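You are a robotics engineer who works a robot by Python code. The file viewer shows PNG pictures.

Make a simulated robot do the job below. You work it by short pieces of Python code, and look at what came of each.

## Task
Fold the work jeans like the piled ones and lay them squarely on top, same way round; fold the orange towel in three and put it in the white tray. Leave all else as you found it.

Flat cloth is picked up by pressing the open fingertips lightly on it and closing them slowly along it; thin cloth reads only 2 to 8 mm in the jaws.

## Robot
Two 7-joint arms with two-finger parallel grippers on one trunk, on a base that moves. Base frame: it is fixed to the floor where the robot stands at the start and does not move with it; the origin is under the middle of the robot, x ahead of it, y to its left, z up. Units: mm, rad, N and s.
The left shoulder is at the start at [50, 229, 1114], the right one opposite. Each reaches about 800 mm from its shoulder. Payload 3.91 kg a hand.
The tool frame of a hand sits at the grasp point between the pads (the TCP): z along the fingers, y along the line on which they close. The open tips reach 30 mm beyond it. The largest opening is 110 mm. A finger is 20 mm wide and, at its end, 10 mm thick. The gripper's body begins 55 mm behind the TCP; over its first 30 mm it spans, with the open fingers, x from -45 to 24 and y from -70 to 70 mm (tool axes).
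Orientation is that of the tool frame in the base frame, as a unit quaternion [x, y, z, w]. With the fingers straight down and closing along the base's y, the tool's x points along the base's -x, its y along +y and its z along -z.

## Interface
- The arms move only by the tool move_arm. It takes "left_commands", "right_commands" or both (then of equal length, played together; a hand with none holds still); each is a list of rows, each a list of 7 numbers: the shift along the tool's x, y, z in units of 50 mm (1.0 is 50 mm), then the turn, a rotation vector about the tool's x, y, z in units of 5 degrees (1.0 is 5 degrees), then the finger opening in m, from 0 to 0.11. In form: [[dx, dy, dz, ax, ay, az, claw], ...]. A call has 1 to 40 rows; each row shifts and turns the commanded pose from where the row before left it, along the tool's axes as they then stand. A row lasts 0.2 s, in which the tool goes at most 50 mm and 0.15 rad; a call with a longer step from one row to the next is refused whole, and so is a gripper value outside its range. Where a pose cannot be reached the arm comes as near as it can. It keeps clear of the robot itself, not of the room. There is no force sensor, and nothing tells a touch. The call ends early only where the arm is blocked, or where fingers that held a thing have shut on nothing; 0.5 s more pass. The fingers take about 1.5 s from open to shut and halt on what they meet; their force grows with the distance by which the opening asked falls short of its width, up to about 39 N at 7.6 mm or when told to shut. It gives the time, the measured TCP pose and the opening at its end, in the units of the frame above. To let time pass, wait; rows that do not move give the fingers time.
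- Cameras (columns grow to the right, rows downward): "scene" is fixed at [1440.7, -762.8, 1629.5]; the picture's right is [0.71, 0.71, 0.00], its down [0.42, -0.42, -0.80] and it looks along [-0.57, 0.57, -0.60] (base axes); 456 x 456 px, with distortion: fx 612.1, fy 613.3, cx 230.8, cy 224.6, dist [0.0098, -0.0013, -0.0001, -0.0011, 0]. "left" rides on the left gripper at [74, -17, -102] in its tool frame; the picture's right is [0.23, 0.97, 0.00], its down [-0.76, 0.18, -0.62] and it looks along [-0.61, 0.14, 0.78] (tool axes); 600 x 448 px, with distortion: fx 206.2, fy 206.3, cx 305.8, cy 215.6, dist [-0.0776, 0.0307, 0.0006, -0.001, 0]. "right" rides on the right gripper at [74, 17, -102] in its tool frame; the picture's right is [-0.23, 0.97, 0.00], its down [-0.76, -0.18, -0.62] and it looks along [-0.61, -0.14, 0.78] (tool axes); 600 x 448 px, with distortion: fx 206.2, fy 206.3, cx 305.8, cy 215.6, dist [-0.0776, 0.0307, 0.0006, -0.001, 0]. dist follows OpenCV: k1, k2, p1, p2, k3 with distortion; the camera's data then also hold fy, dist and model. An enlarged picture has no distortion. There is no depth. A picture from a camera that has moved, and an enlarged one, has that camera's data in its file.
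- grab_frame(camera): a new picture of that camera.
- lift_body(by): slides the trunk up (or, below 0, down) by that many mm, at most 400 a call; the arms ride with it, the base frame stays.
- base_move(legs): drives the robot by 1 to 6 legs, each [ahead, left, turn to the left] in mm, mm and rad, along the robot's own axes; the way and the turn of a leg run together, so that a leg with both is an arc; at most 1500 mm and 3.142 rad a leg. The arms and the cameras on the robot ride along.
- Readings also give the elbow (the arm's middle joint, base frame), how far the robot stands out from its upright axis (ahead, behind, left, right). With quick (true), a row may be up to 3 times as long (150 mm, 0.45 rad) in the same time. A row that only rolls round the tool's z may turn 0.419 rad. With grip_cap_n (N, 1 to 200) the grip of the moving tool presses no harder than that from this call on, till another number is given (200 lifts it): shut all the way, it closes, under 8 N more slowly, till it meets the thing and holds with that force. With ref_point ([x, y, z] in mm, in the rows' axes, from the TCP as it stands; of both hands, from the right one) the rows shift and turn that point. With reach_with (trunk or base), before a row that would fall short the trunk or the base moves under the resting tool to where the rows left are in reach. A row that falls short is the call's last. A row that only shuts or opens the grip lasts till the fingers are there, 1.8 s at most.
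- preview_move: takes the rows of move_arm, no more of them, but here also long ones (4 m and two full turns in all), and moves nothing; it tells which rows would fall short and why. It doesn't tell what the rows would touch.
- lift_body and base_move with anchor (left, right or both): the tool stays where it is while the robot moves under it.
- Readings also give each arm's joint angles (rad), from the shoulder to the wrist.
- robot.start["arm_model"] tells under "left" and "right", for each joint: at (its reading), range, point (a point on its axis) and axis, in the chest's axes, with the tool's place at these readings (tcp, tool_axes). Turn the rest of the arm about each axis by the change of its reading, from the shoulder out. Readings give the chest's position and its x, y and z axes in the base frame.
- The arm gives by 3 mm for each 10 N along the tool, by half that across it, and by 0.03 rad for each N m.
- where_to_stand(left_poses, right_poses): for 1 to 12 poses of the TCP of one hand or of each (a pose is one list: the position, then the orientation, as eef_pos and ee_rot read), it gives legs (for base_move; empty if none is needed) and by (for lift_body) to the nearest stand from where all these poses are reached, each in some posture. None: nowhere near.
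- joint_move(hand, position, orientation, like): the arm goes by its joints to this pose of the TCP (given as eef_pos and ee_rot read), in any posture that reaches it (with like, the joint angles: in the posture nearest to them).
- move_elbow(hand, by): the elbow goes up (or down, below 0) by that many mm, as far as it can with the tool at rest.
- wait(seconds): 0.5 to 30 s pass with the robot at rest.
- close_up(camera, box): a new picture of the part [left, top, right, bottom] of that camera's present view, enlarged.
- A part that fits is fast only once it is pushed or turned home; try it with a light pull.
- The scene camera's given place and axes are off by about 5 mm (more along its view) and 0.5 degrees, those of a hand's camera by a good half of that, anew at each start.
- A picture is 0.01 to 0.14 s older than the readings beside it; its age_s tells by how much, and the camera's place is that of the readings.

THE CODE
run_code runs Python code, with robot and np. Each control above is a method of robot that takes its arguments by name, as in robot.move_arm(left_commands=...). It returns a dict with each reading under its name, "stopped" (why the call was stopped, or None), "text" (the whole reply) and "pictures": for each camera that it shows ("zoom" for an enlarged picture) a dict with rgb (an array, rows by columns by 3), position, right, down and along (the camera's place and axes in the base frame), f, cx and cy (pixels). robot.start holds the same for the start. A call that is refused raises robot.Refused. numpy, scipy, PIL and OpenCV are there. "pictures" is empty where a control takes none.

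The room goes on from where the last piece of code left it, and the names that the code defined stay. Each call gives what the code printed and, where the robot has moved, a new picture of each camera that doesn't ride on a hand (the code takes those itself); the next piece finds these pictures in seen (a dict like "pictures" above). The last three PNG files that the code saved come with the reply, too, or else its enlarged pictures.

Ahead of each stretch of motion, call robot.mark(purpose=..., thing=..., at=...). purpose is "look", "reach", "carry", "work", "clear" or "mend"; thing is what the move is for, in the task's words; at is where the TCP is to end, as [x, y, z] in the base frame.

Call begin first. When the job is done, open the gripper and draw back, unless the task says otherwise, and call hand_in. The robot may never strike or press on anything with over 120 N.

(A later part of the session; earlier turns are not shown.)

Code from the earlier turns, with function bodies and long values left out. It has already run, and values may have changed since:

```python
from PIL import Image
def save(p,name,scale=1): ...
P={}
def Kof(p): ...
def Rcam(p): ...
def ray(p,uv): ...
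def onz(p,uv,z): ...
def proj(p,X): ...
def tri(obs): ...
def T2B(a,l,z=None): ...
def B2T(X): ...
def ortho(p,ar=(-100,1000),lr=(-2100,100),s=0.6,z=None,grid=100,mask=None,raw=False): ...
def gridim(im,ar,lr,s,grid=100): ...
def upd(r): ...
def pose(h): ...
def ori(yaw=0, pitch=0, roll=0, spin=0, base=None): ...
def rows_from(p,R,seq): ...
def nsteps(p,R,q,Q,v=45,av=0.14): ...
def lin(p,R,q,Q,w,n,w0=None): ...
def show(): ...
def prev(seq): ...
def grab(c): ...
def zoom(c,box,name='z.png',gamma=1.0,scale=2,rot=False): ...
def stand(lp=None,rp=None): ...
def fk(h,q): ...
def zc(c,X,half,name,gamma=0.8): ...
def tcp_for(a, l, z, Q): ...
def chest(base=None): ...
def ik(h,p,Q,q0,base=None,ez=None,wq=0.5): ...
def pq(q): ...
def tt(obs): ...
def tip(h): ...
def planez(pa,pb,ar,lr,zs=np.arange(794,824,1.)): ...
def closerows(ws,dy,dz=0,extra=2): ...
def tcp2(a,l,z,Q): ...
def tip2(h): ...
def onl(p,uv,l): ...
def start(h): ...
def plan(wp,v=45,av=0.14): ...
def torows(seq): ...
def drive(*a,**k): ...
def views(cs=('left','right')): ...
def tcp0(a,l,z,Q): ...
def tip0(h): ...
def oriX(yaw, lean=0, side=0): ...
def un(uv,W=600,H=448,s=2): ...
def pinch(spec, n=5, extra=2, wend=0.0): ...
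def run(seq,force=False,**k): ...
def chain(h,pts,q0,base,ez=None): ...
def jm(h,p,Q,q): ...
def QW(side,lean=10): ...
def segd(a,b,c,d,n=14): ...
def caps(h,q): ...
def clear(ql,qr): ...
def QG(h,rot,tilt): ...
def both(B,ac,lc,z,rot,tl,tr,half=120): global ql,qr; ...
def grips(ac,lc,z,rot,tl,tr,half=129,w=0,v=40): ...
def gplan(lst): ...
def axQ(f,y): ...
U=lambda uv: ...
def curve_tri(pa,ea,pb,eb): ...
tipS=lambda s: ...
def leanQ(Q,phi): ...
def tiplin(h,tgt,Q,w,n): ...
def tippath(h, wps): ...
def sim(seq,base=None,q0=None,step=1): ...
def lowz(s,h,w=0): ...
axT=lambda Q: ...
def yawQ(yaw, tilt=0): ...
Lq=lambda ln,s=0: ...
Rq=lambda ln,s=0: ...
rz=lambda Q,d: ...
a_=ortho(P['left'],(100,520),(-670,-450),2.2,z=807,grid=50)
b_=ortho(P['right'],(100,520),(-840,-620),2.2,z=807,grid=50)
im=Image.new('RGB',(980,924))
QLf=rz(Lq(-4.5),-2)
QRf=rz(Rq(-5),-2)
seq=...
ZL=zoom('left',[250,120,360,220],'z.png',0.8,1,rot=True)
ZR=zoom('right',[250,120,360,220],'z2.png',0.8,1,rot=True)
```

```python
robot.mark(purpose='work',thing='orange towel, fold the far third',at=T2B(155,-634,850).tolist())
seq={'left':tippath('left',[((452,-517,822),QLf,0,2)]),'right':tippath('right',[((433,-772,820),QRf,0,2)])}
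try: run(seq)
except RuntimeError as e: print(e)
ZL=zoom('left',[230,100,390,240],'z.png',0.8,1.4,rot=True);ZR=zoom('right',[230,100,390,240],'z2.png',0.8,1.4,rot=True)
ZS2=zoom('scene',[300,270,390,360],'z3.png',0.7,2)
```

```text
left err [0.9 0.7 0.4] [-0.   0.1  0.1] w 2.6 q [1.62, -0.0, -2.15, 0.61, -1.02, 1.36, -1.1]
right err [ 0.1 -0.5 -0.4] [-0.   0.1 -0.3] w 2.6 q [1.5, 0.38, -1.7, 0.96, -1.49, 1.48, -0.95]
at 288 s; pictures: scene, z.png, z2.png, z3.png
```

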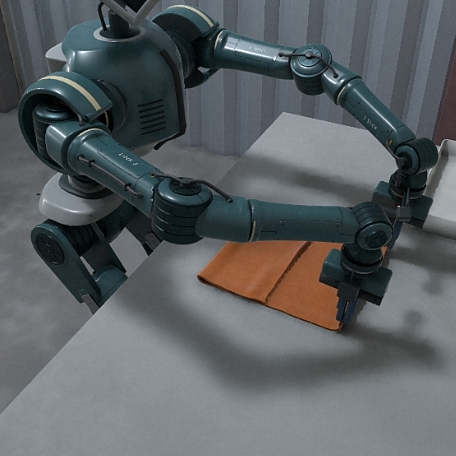

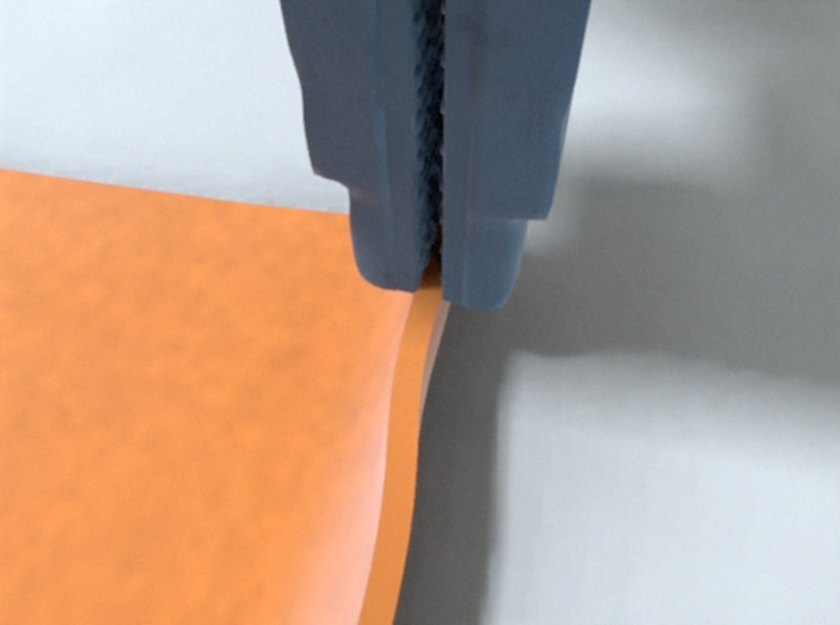

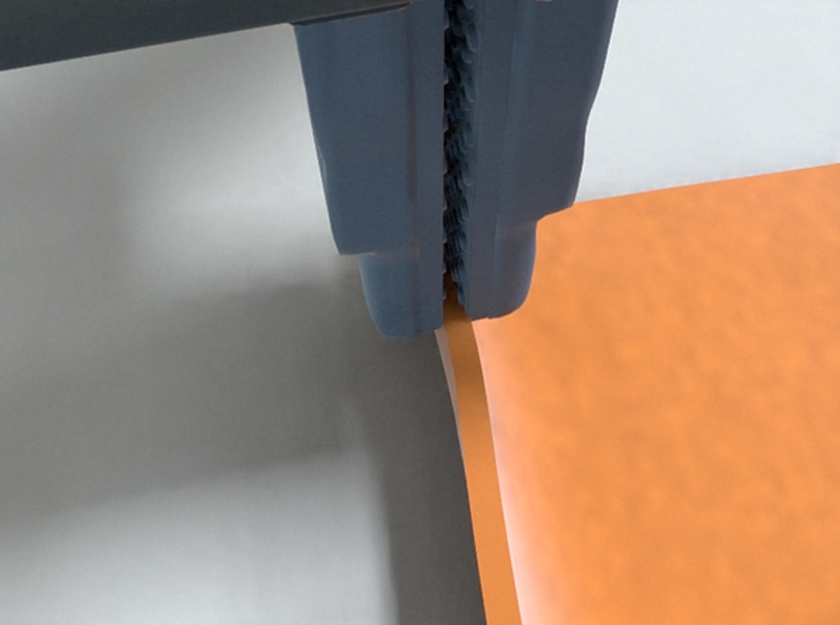

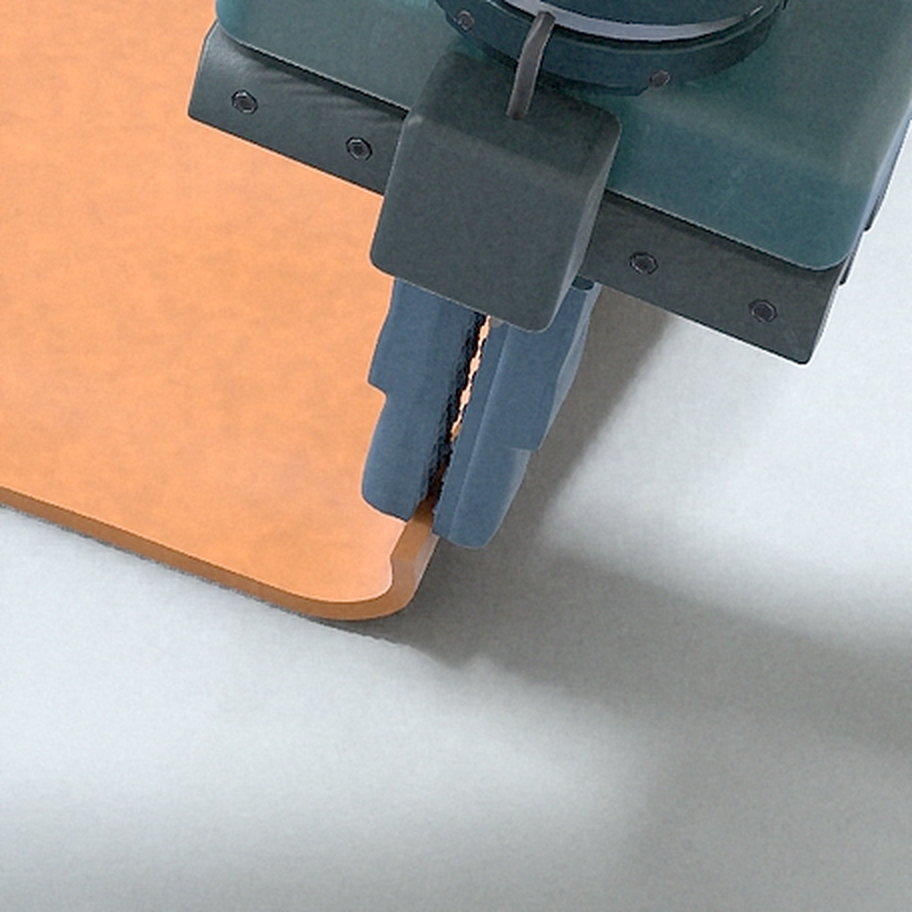

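```python
seq={'left':tippath('left',[((308,-513,957),rz(Lq(6),-2.5),0,7),((170,-509,826),rz(Lq(10),-3),0,8)]),
'right':tippath('right',[((293,-766,953),rz(Rq(6),-2.5),0,7),((160,-761.5,826),rz(Rq(8),-3),0,8)])}
sim(seq,step=7)
run(seq)
ZS=zoom('scene',[176,170,356,350],'z.png',0.7,2.2)
ortho(ZS,(80,400),(-840,-440),2,z=813,grid=50).save('o.png');views(('left',))
```

```text
0 l [431, -516, 841] [1.73, 0.11, -2.16, 0.91, -1.04, 1.28, -0.95] e0 ez1149 | r [413, -771, 839] [1.54, 0.47, -1.69, 1.17, -1.5, 1.48, -0.84] e0 ez1099 |  (64, 233)
7 l [291, -512, 941] [2.2, 0.4, -2.17, 1.86, -1.18, 1.1, -0.4] e0 ez1274 | r [276, -765, 937] [1.75, 0.81, -1.63, 2.01, -1.53, 1.55, -0.32] e0 ez1150 |  (61, 214)
14 l [170, -509, 826] [2.09, 0.3, -2.34, 2.33, -1.79, 0.86, 0.35] e0 ez1249 | r [160, -762, 826] [1.53, 0.89, -1.82, 2.44, -1.95, 1.42, 0.08] e0 ez1097 |  (61, 90)
left err [ 0.3 -0.2 -0.8] [-0.1  0.3  0. ] w 2.6 q [2.03, 0.35, -2.29, 2.33, -1.81, 0.93, 0.33]
right err [-0.3 -0.3 -0.6] [0.4 0.3 0.1] w 2.6 q [1.54, 0.89, -1.84, 2.44, -1.94, 1.4, 0.07]
at 291 s; pictures: scene, z.png, o.png, left.png
```

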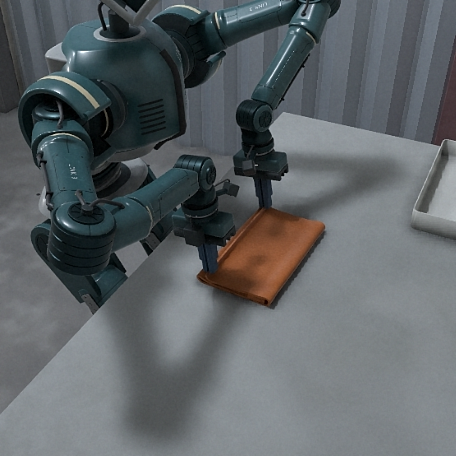

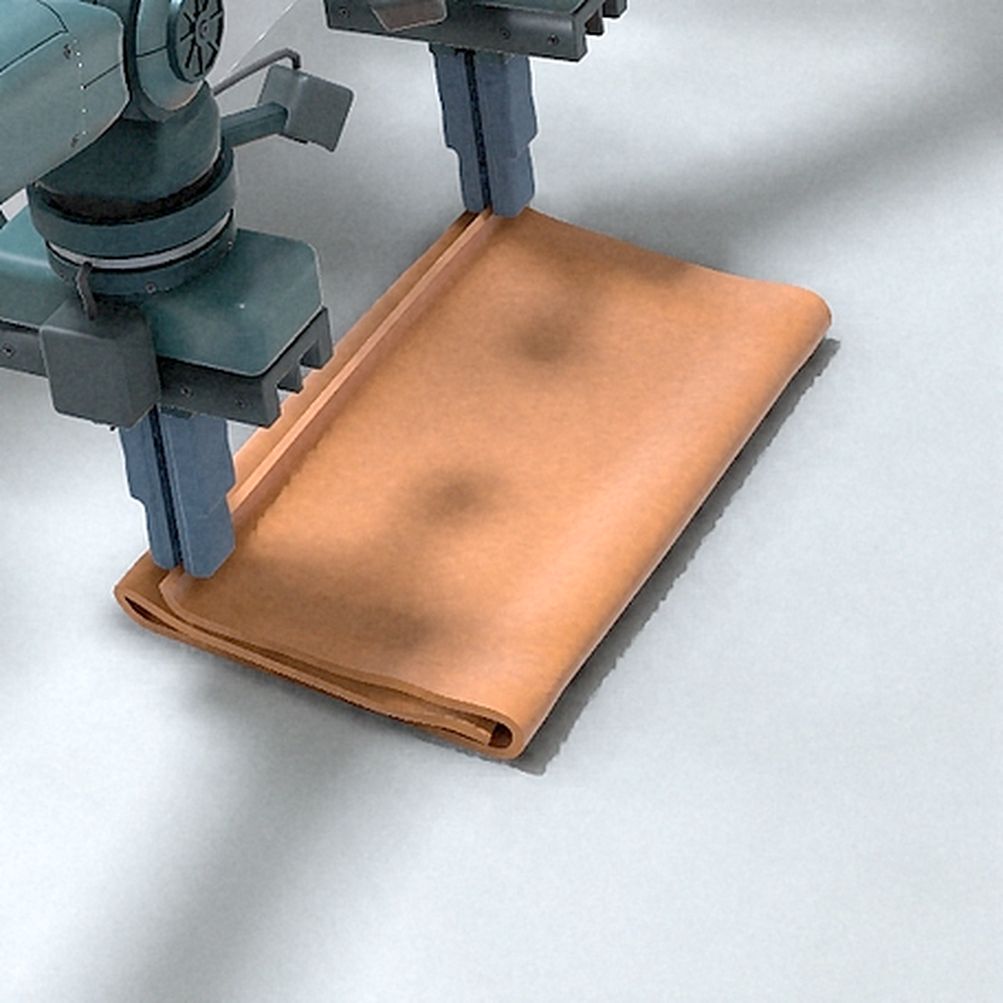

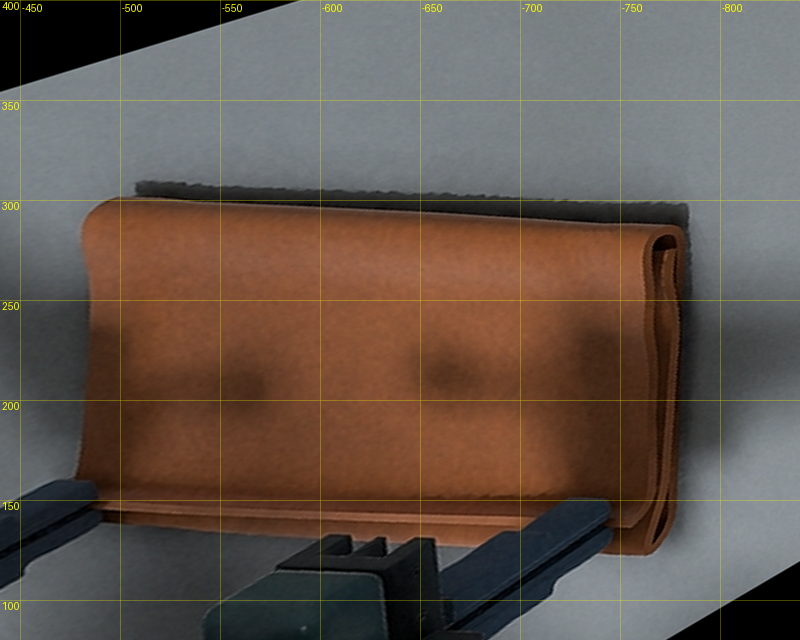

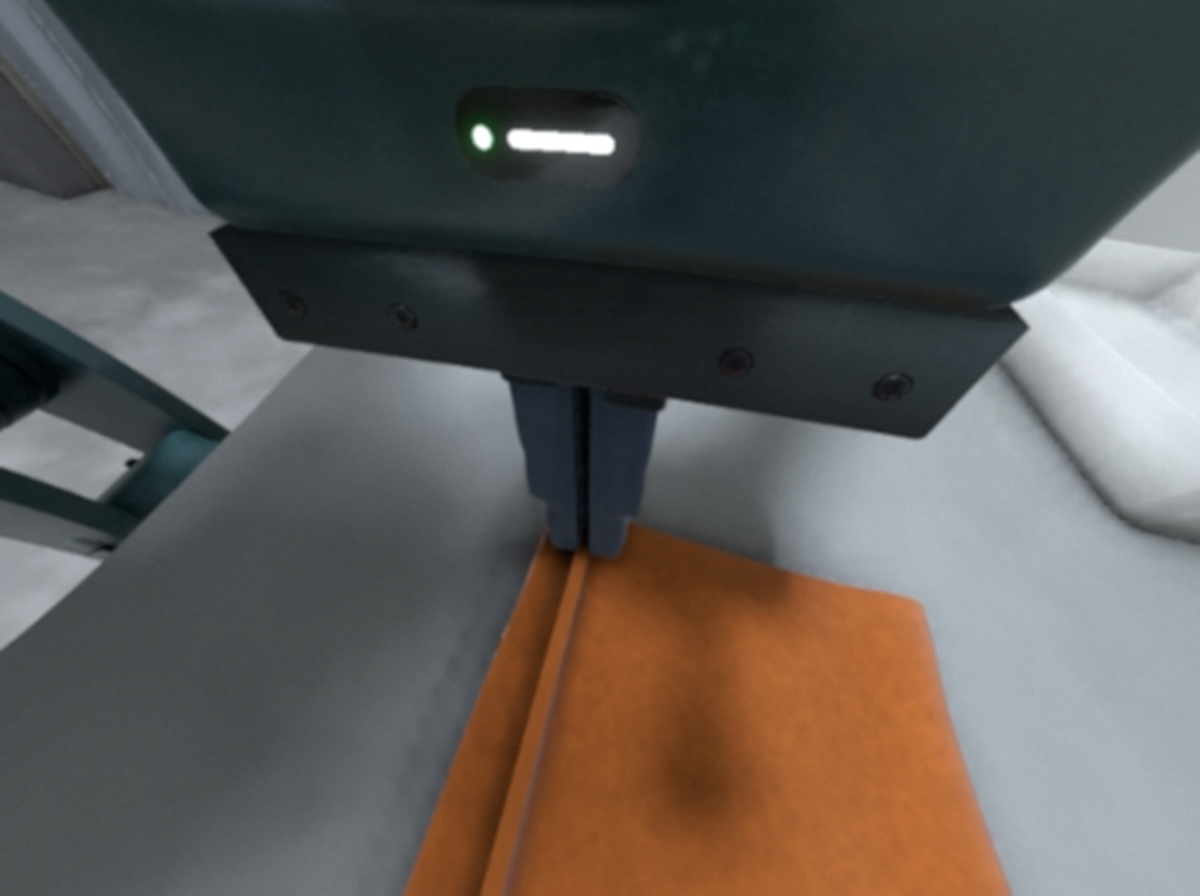

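```python
QLp=rz(Lq(12),-3);QRp=rz(Rq(12),-3)
seq={'left':tippath('left',[((158,-508.5,826),rz(Lq(8),-3),.016,2),((166,-519,836),QLp,.052,4)]),
'right':tippath('right',[((148,-761,826),rz(Rq(5),-3),.016,2),((153,-751,836),QRp,.052,4)])}
sim(seq,step=2)
robot.mark(purpose='reach',thing='orange towel, folded, near edge',at=T2B(160,-635,835).tolist())
run(seq)
ZS=zoom('scene',[176,170,356,350],'z.png',0.7,2.2)
ZL=zoom('left',[200,40,420,240],'z2.png',1.0,2,rot=True);ZR=zoom('right',[200,40,420,240],'z2.png',1.0,2,rot=True)
a_=ortho(ZL,(110,230),(-580,-470),4.5,z=813,grid=10);b_=ortho(ZR,(100,220),(-800,-690),4.5,z=813,grid=10)
im=Image.new('RGB',(1000,540));im.paste(a_,(0,0));im.paste(b_,(505,0));im.save('o.png')
```

```text
0 l [164, -509, 826] [2.04, 0.35, -2.28, 2.33, -1.79, 0.93, 0.32] e0 ez1232 | r [154, -761, 826] [1.54, 0.89, -1.83, 2.44, -1.92, 1.41, 0.08] e0 ez1099 |  (61, 86)
2 l [160, -511, 828] [2.04, 0.35, -2.27, 2.34, -1.78, 0.94, 0.34] e0 ez1233 | r [149, -758, 828] [1.54, 0.88, -1.83, 2.46, -1.92, 1.42, 0.11] e0 ez1100 |  (56, 81)
4 l [164, -516, 834] [2.05, 0.33, -2.26, 2.35, -1.81, 0.95, 0.37] e0 ez1237 | r [152, -754, 834] [1.55, 0.85, -1.83, 2.49, -1.98, 1.44, 0.17] e0 ez1101 |  (45, 80)
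5 l [166, -519, 836] [2.05, 0.32, -2.25, 2.35, -1.82, 0.96, 0.39] e0 ez1239 | r [153, -751, 836] [1.57, 0.83, -1.85, 2.5, -2.01, 1.45, 0.2] e0 ez1104 |  (40, 80)
left err [ 0.5 -0.2 -0.6] [-0.1 -0.1  0. ] w 52.5 q [2.05, 0.32, -2.25, 2.35, -1.81, 0.96, 0.39]
right err [ 0.8 -0.6 -0. ] [ 0.  -0.   0.1] w 52.5 q [1.54, 0.84, -1.83, 2.5, -2.01, 1.46, 0.19]
at 293 s; pictures: scene, z.png, z2.png, o.png
```

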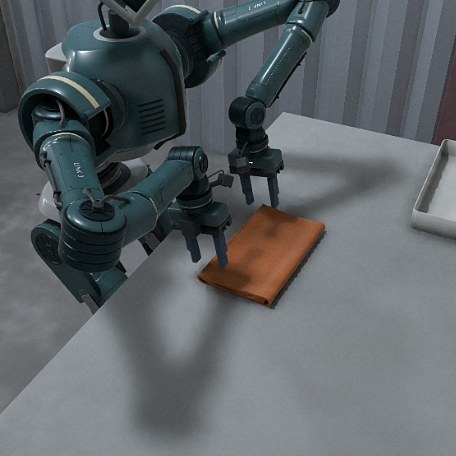

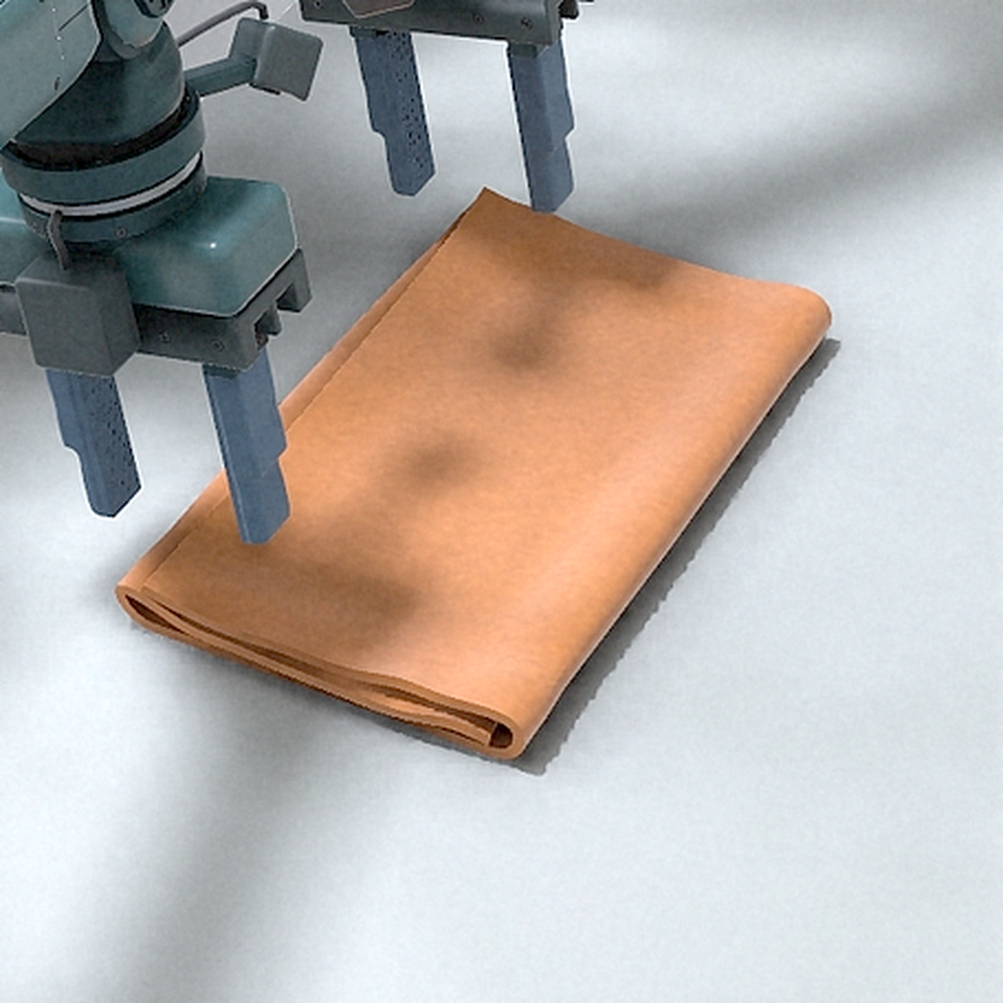

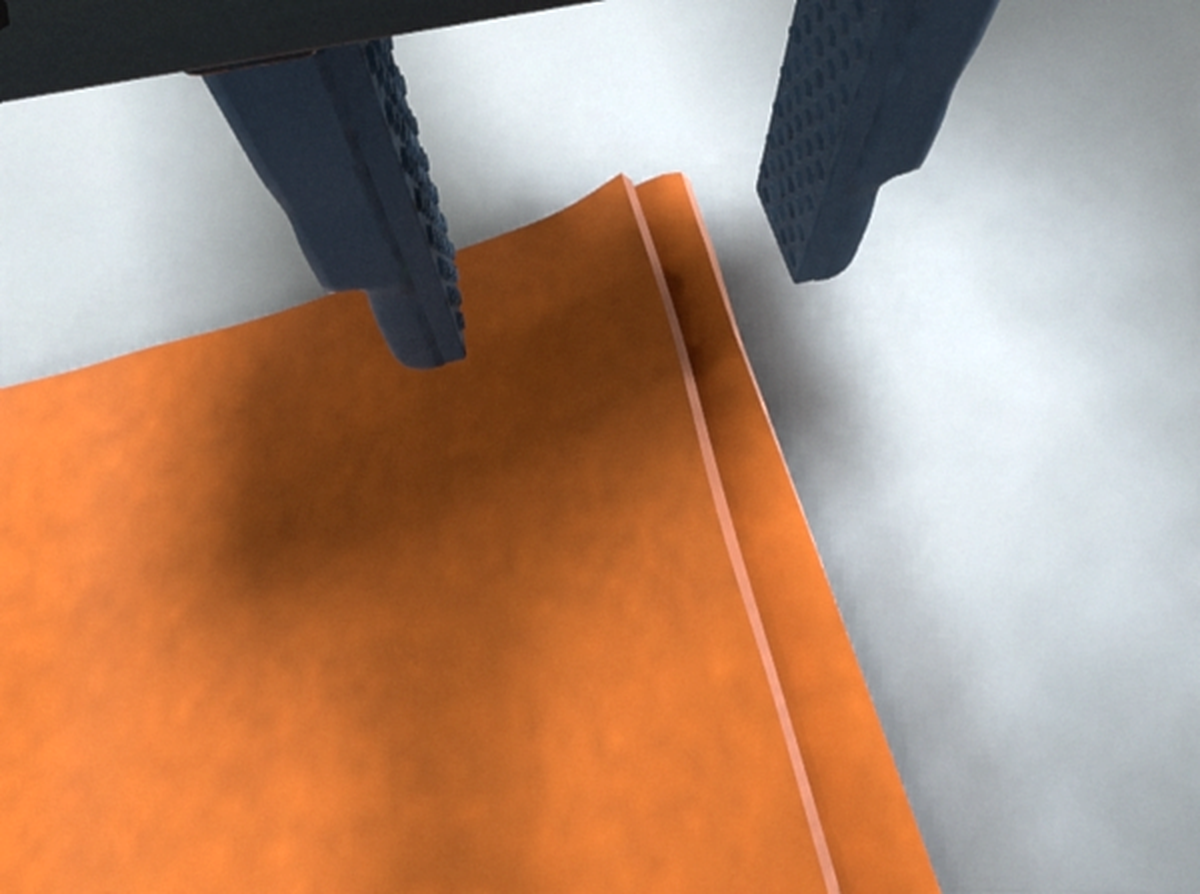

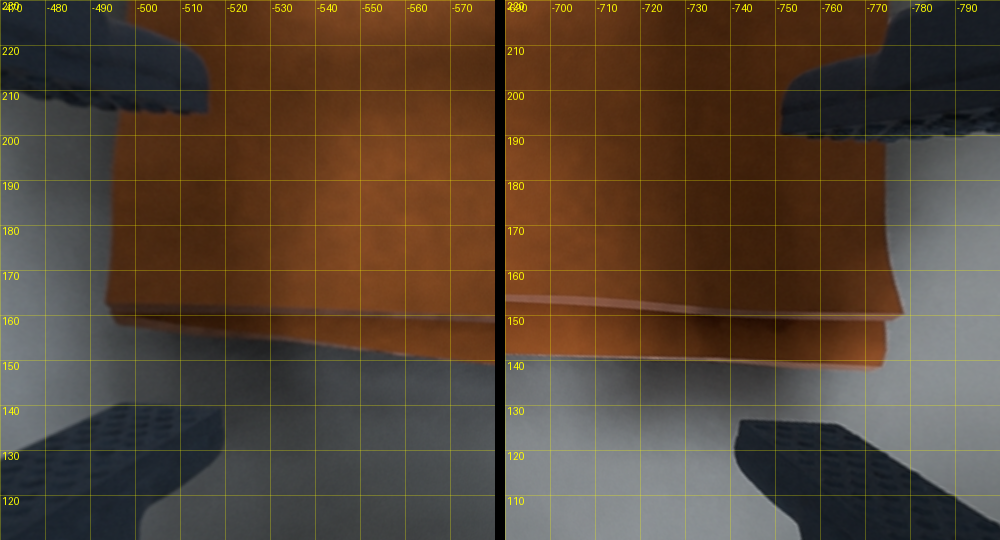

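```python
QLp=rz(Lq(10),-3);QRp=rz(Rq(10),-3)
seq={'left':tippath('left',[((174,-519,817),QLp,.052,2),((174,-519,803),QLp,.052,2)]),'right':tippath('right',[((158,-750,817),QRp,.052,2),((158,-750,803),QRp,.052,2)])}
run(seq);print(tip0('left'),tip0('right'))
ZS=zoom('scene',[176,170,356,350],'z.png',0.7,2.2)
ZL=zoom('left',[220,80,400,240],'z1.png',0.8,1.4,rot=True);ZR=zoom('right',[220,80,400,240],'z2.png',0.8,1.4,rot=True)
```

```text
left err [1.  0.  2.4] [-0.   0.1  0. ] w 52.5 q [1.95, 0.32, -2.28, 2.27, -1.86, 0.95, 0.35]
right err [ 0.3 -0.9  1.8] [-0.5 -0.1 -0.1] w 52.5 q [1.47, 0.83, -1.87, 2.43, -2.08, 1.41, 0.16]
[ 174.9 -519.   805.4] [ 158.6 -751.   804.8]
at 294 s; pictures: scene, z.png, z1.png, z2.png
```

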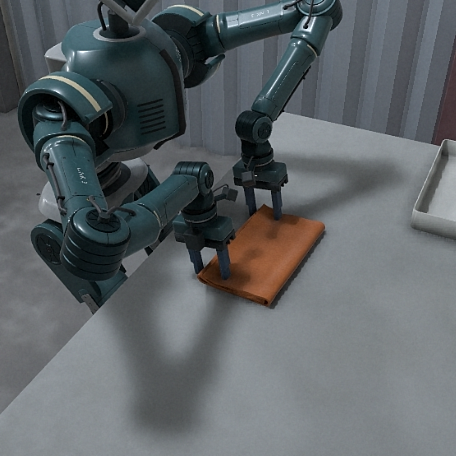

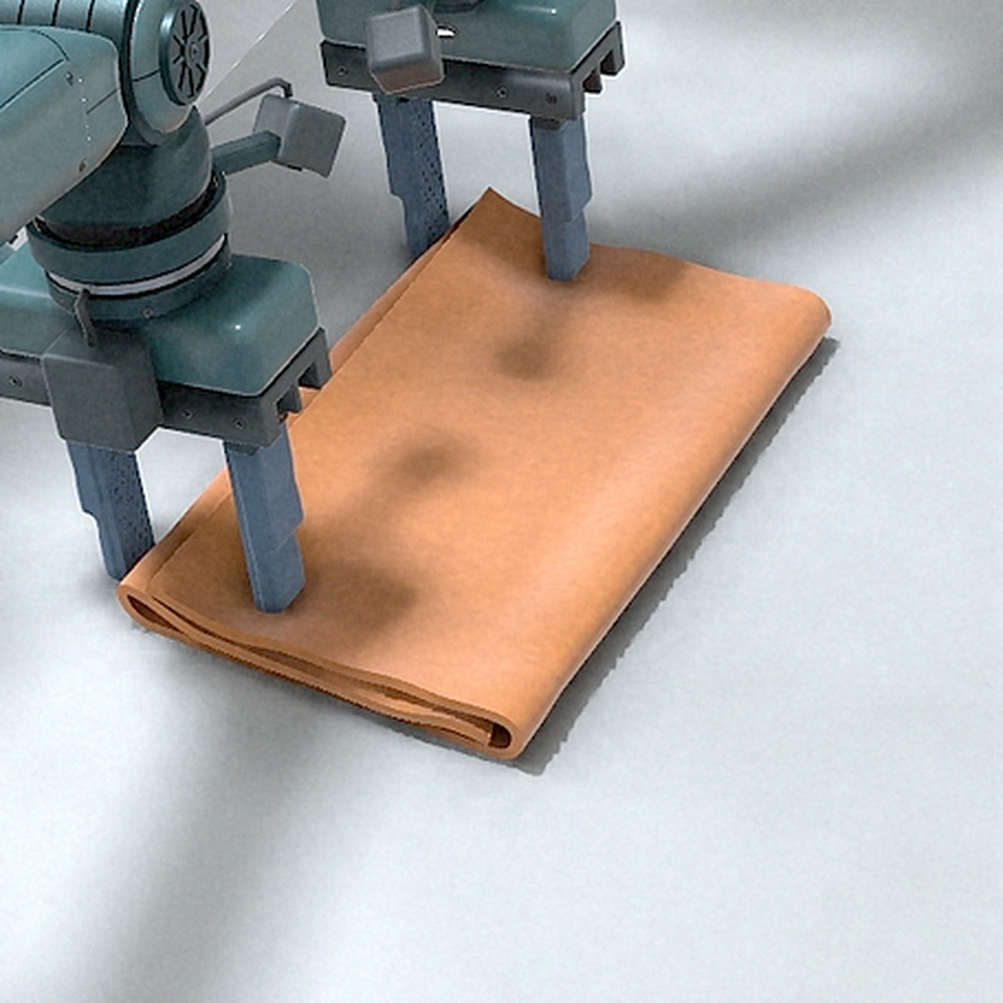

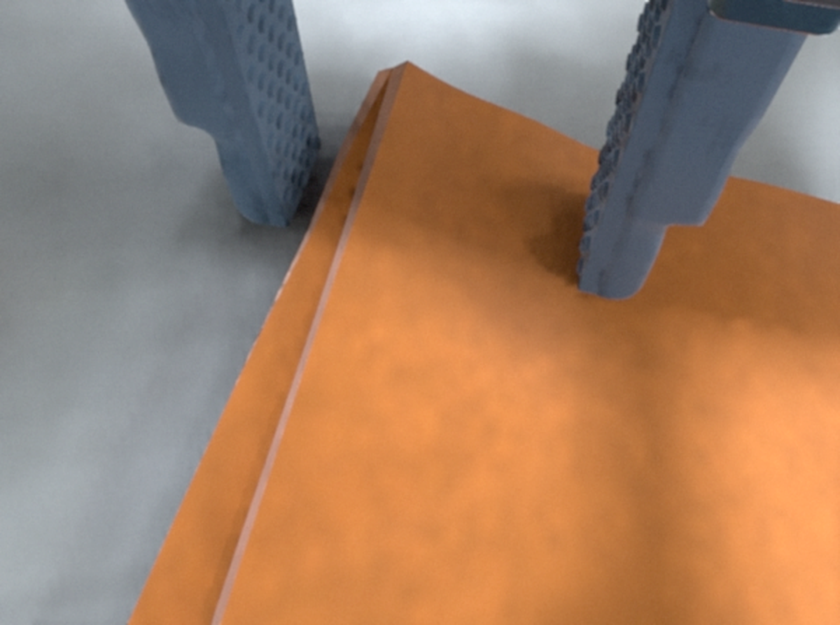

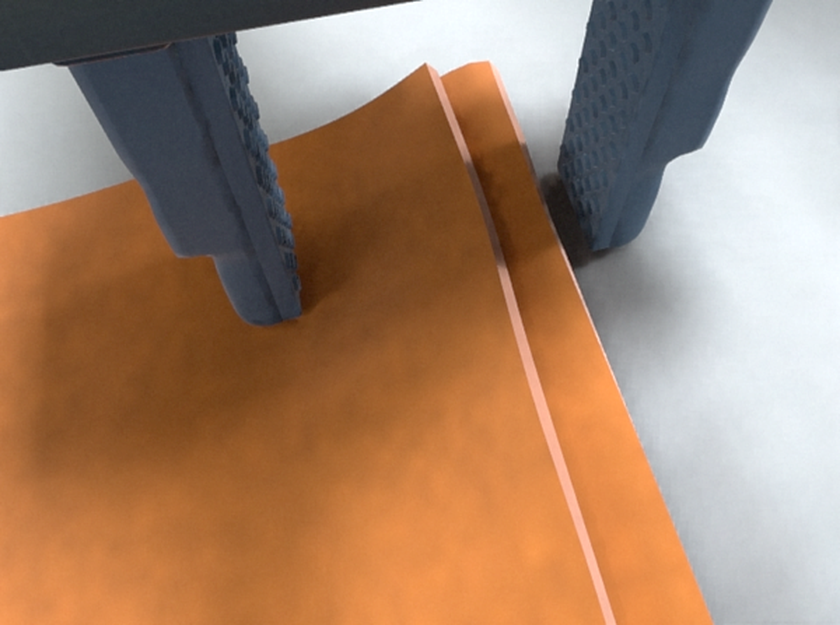

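```python
uu=np.array([np.cos(np.radians(-3)),np.sin(np.radians(-3))])
def scoop(h,Qf,ai,li,zi,steps):
    out=[]
    for gap,t,w in steps:
        Q=rz(Qf(t),-3);c=np.array([*(uu*np.cos(np.radians(t))),np.sin(np.radians(t))])
        tp=np.array([ai,li,zi])-gap/2*c;out.append((tcp0(*tp,Q),Q,w/1000))
    return out
steps=[(46,10,46),(39,11.5,39),(32,14,32),(25,17,25),(18,19,18),(12,20,9),(11,20,0),(11,20,0),(11,20,0)]
seq={'left':scoop('left',Lq,199.6,-520.3,806.5,steps),'right':scoop('right',Rq,183.6,-751.3,806.5,steps)}
sim(seq,step=4)
run(seq)
ZS=zoom('scene',[186,190,326,330],'z.png',0.7,2.2)
ZL=zoom('left',[220,80,400,240],'z1.png',0.8,1.4,rot=True);ZR=zoom('right',[220,80,400,240],'z2.png',0.8,1.4,rot=True)
```

```text
0 l [177, -519, 803] [1.94, 0.32, -2.28, 2.26, -1.87, 0.95, 0.34] e0 ez1207 | r [161, -750, 803] [1.47, 0.83, -1.87, 2.42, -2.08, 1.4, 0.15] e0 ez1082 |  (40, 99)
4 l [191, -520, 804] [1.92, 0.29, -2.3, 2.31, -2.1, 1.03, 0.53] e0 ez1202 | r [175, -751, 804] [1.45, 0.82, -1.91, 2.47, -2.29, 1.45, 0.24] e0 ez1077 |  (40, 97)
8 l [194, -520, 805] [1.92, 0.29, -2.3, 2.31, -2.12, 1.04, 0.54] e0 ez1202 | r [178, -751, 805] [1.45, 0.81, -1.91, 2.47, -2.31, 1.45, 0.24] e0 ez1077 |  (40, 97)
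left err [ 0.3 -0.9  1.7] [ 0.3 -0.1  0.1] w 11.0 q [1.93, 0.29, -2.29, 2.31, -2.12, 1.04, 0.55]
right err [-0.5  0.4  1.1] [-0.1  0.4 -0.1] w 8.1 q [1.46, 0.82, -1.92, 2.47, -2.31, 1.44, 0.24]
at 296 s; pictures: scene, z.png, z1.png, z2.png
```

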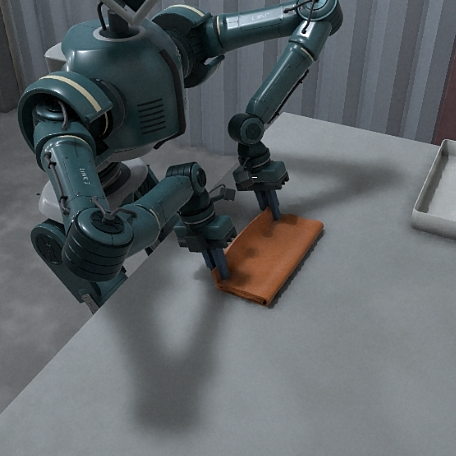

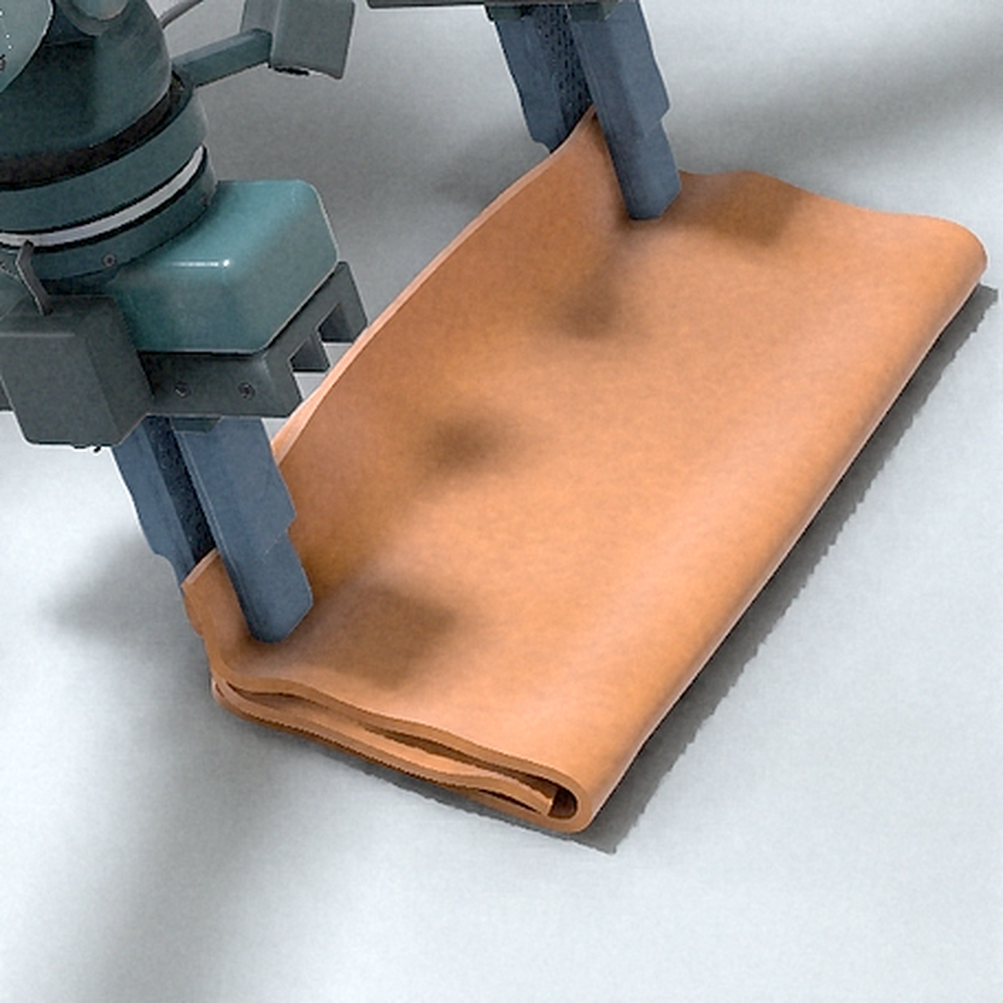

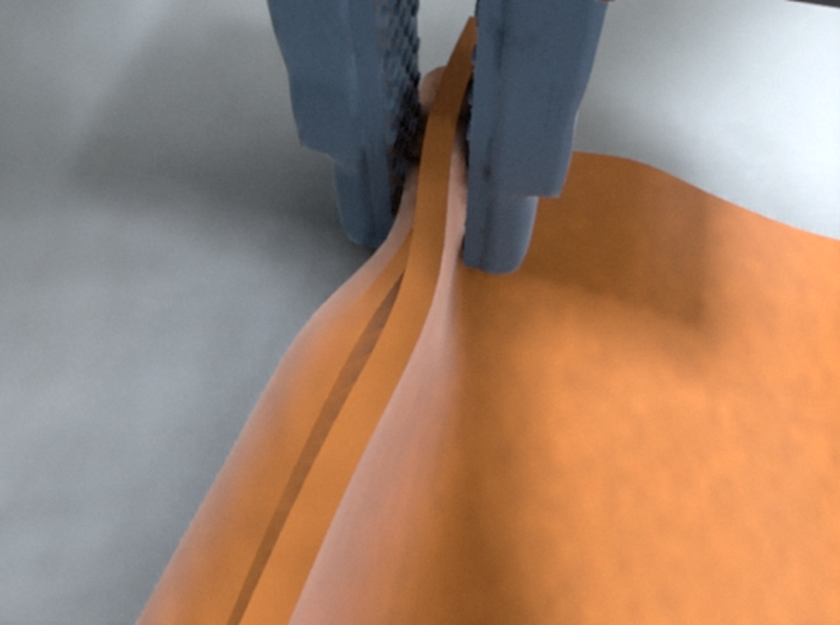

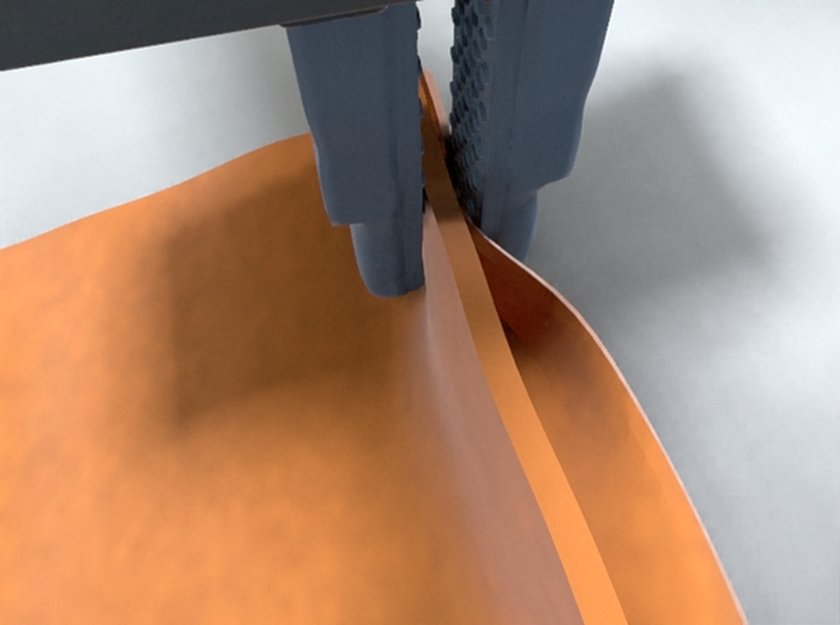

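```python
robot.mark(purpose='carry',thing='folded orange towel, to the white tray',at=T2B(555,-226,850).tolist())
seq={'left':tippath('left',[((215,-520,850),rz(Lq(20),-3),0,2),((310,-518,950),rz(Lq(24),-2.5),0,5),((345,-505,1010),Lq(30),0,3)]),
'right':tippath('right',[((199,-750.5,850),rz(Rq(20),-3),0,2),((297,-748.5,950),rz(Rq(24),-2.5),0,5),((345,-735,1010),Rq(30),0,3)])}
sim(seq,step=3)
run(seq)
ZS=zoom('scene',[226,110,406,290],'z.png',0.7,2.2);views()
```

```text
0 l [205, -520, 827] [1.99, 0.32, -2.27, 2.3, -2.02, 1.02, 0.46] e0 ez1221 | r [189, -751, 827] [1.52, 0.82, -1.87, 2.46, -2.21, 1.45, 0.21] e0 ez1094 |  (39, 107)
3 l [253, -519, 890] [2.13, 0.4, -2.2, 2.21, -1.78, 1.01, 0.19] e0 ez1256 | r [238, -750, 890] [1.67, 0.83, -1.74, 2.35, -1.97, 1.46, 0.05] e0 ez1129 |  (39, 148)
6 l [310, -518, 950] [2.2, 0.44, -2.13, 2.03, -1.6, 1.05, -0.07] e0 ez1272 | r [297, -748, 950] [1.77, 0.79, -1.65, 2.17, -1.83, 1.48, -0.14] e0 ez1156 |  (39, 190)
9 l [345, -505, 1010] [2.29, 0.47, -2.1, 1.96, -1.57, 1.1, -0.14] e0 ez1290 | r [345, -735, 1010] [1.85, 0.73, -1.59, 2.02, -1.82, 1.48, -0.26] e0 ez1179 |  (38, 198)
left err [-0.2  0.2 -0.7] [ 0.1 -0.2 -0. ] w 9.9 q [2.32, 0.46, -2.13, 1.96, -1.55, 1.07, -0.13]
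right err [ 0.1 -0.5 -0.1] [-0.1  0.2 -0.1] w 7.5 q [1.86, 0.73, -1.6, 2.02, -1.81, 1.48, -0.27]
at 301 s; pictures: scene, z.png, left.png, right.png
```

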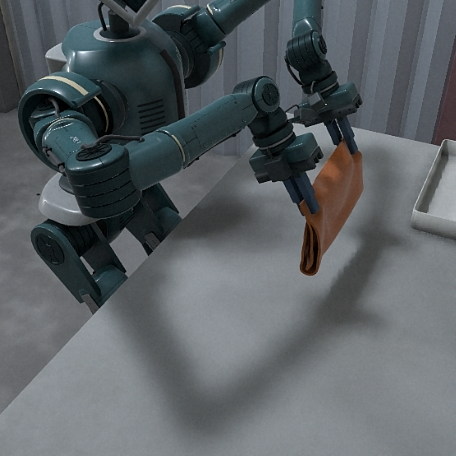

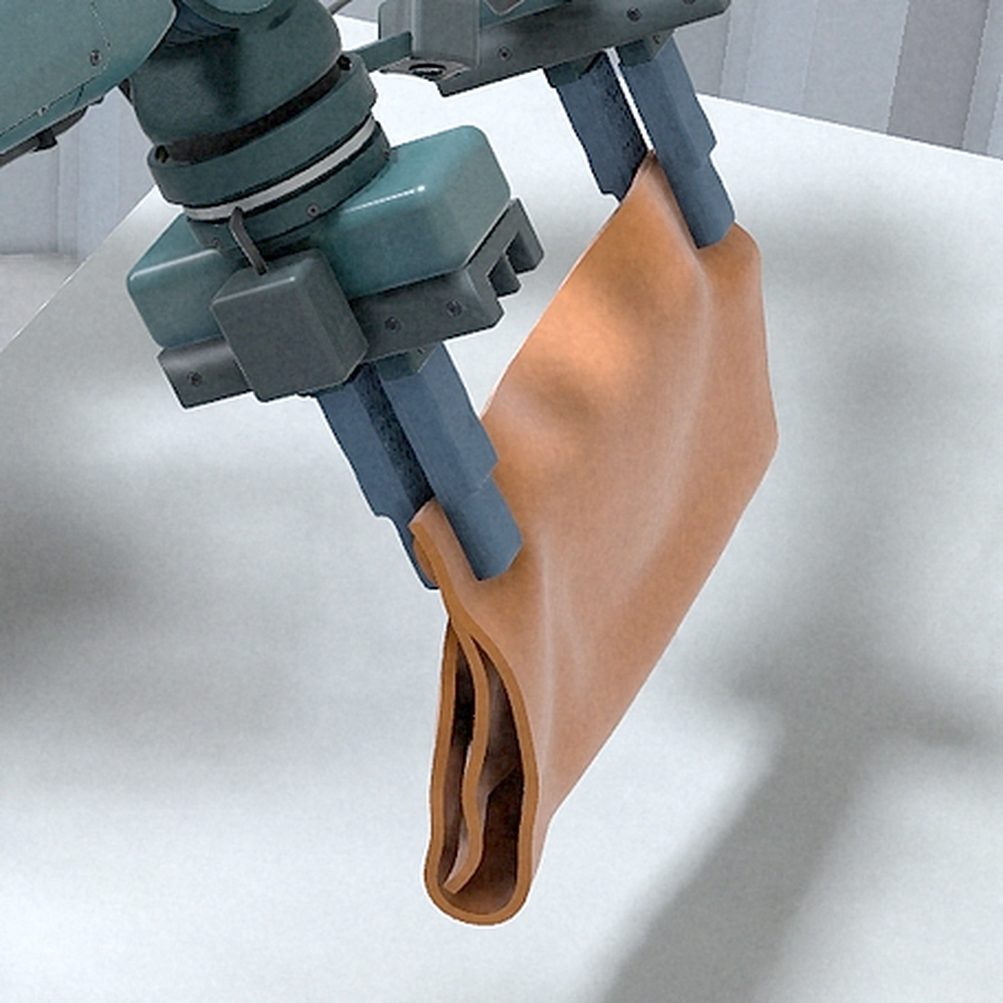

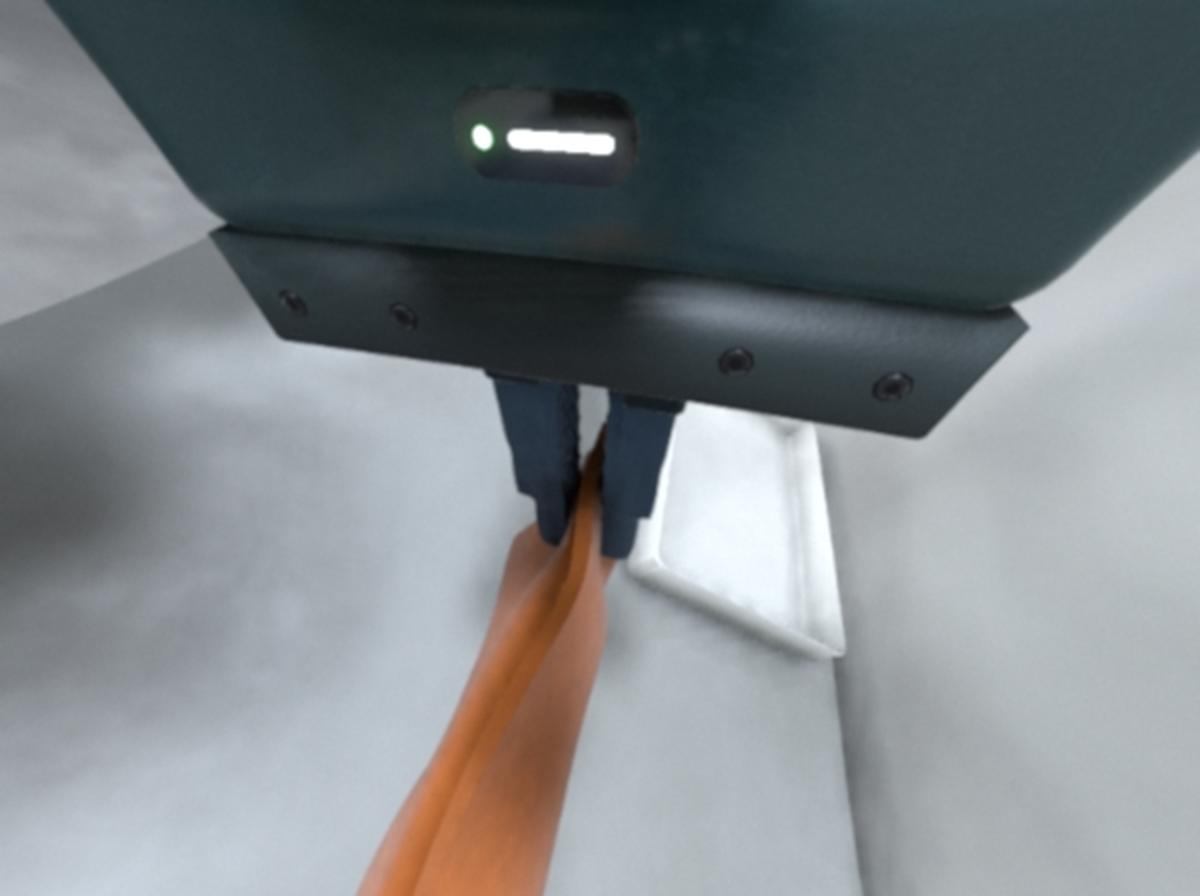

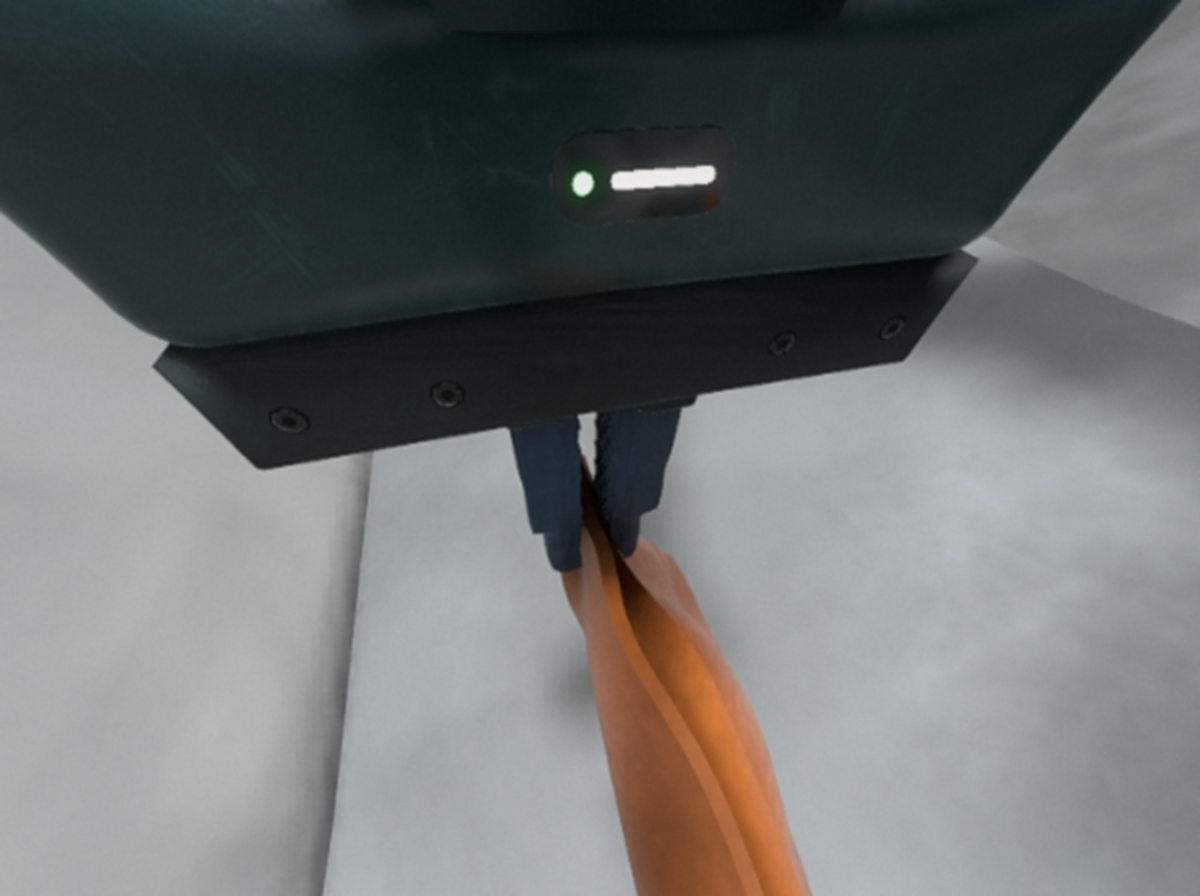

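```python
drive(-143,-243,0);show();print(tip0('left'),tip0('right'))
views()
a_=ortho(P['left'],(440,800),(-440,0),1.1,z=847,grid=50);b_=ortho(P['right'],(440,800),(-440,0),1.1,z=847,grid=50)
im=Image.new('RGB',(980,400));im.paste(a_,(0,0));im.paste(b_,(494,0));im.resize((1470,600)).save('o.png')
```

```text
STOP time_s: 309.6
left_eef_pos: [762.3, 435.9, 1035.7]
left_ee_rot: [0.785, -0.563, 0.151, -0.212]
left_width: 9.9
left_joint angles: [2.318, 0.457, -2.133, 1.96, -1.552, 1.073, -0.133]
left_elbow: [477.1, 612.0, 1296.9]
right_eef_pos: [835.5, 217.1, 1035.5]
right_ee_rot: [0.563, 0.784, 0.212, 0.151]
right_width: 7.5
right_joint angles: [1.855, 0.731, -1.599, 2.023, -1.815, 1.48, -0.265]
right_elbow: [741.0, -113.9, 1177.9]
trunk travel left (down, up): [-330.0, 173.0]
robot x, y, heading: [338.0, 190.0, 0.326]
stands out: [500.0, 300.0, 420.0, 480.0]
chest position: [336.9, 194.1, 1110.4]
chest axes: [[0.9471, 0.321, -0.0001], [-0.321, 0.9471, 0.0], [0.0001, 0.0, 1.0]]
stopped in leg 1: the robot was blocked (the scanner: something stands in the base's way); the commanded pose is now the measured one
left T [ 336.7 -210.1 1035.7] w 9.9 zaxis [0.5, 0.0, -0.86] q [2.318, 0.457, -2.133, 1.96, -1.552, 1.073, -0.133] elbow [ 123.    48.1 1296.9]
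right T [ 335.9 -440.9 1035.5] w 7.5 zaxis [0.5, 0.0, -0.86] q [1.855, 0.731, -1.599, 2.023, -1.815, 1.48, -0.265] elbow [ 140.3 -724.1 1177.9]
base T [-144.  -307.  1110.4] head -0.0 out [500.0, 300.0, 420.0, 480.0] t 309.6 stopped stopped in leg 1: the robot was blocked (the scanner: something stands in the base's way); the commanded pose is now the measured one
[ 351.8 -210.1 1009.8] [ 351.  -440.8 1009.6]
at 310 s; pictures: scene, left.png, right.png, o.png
```

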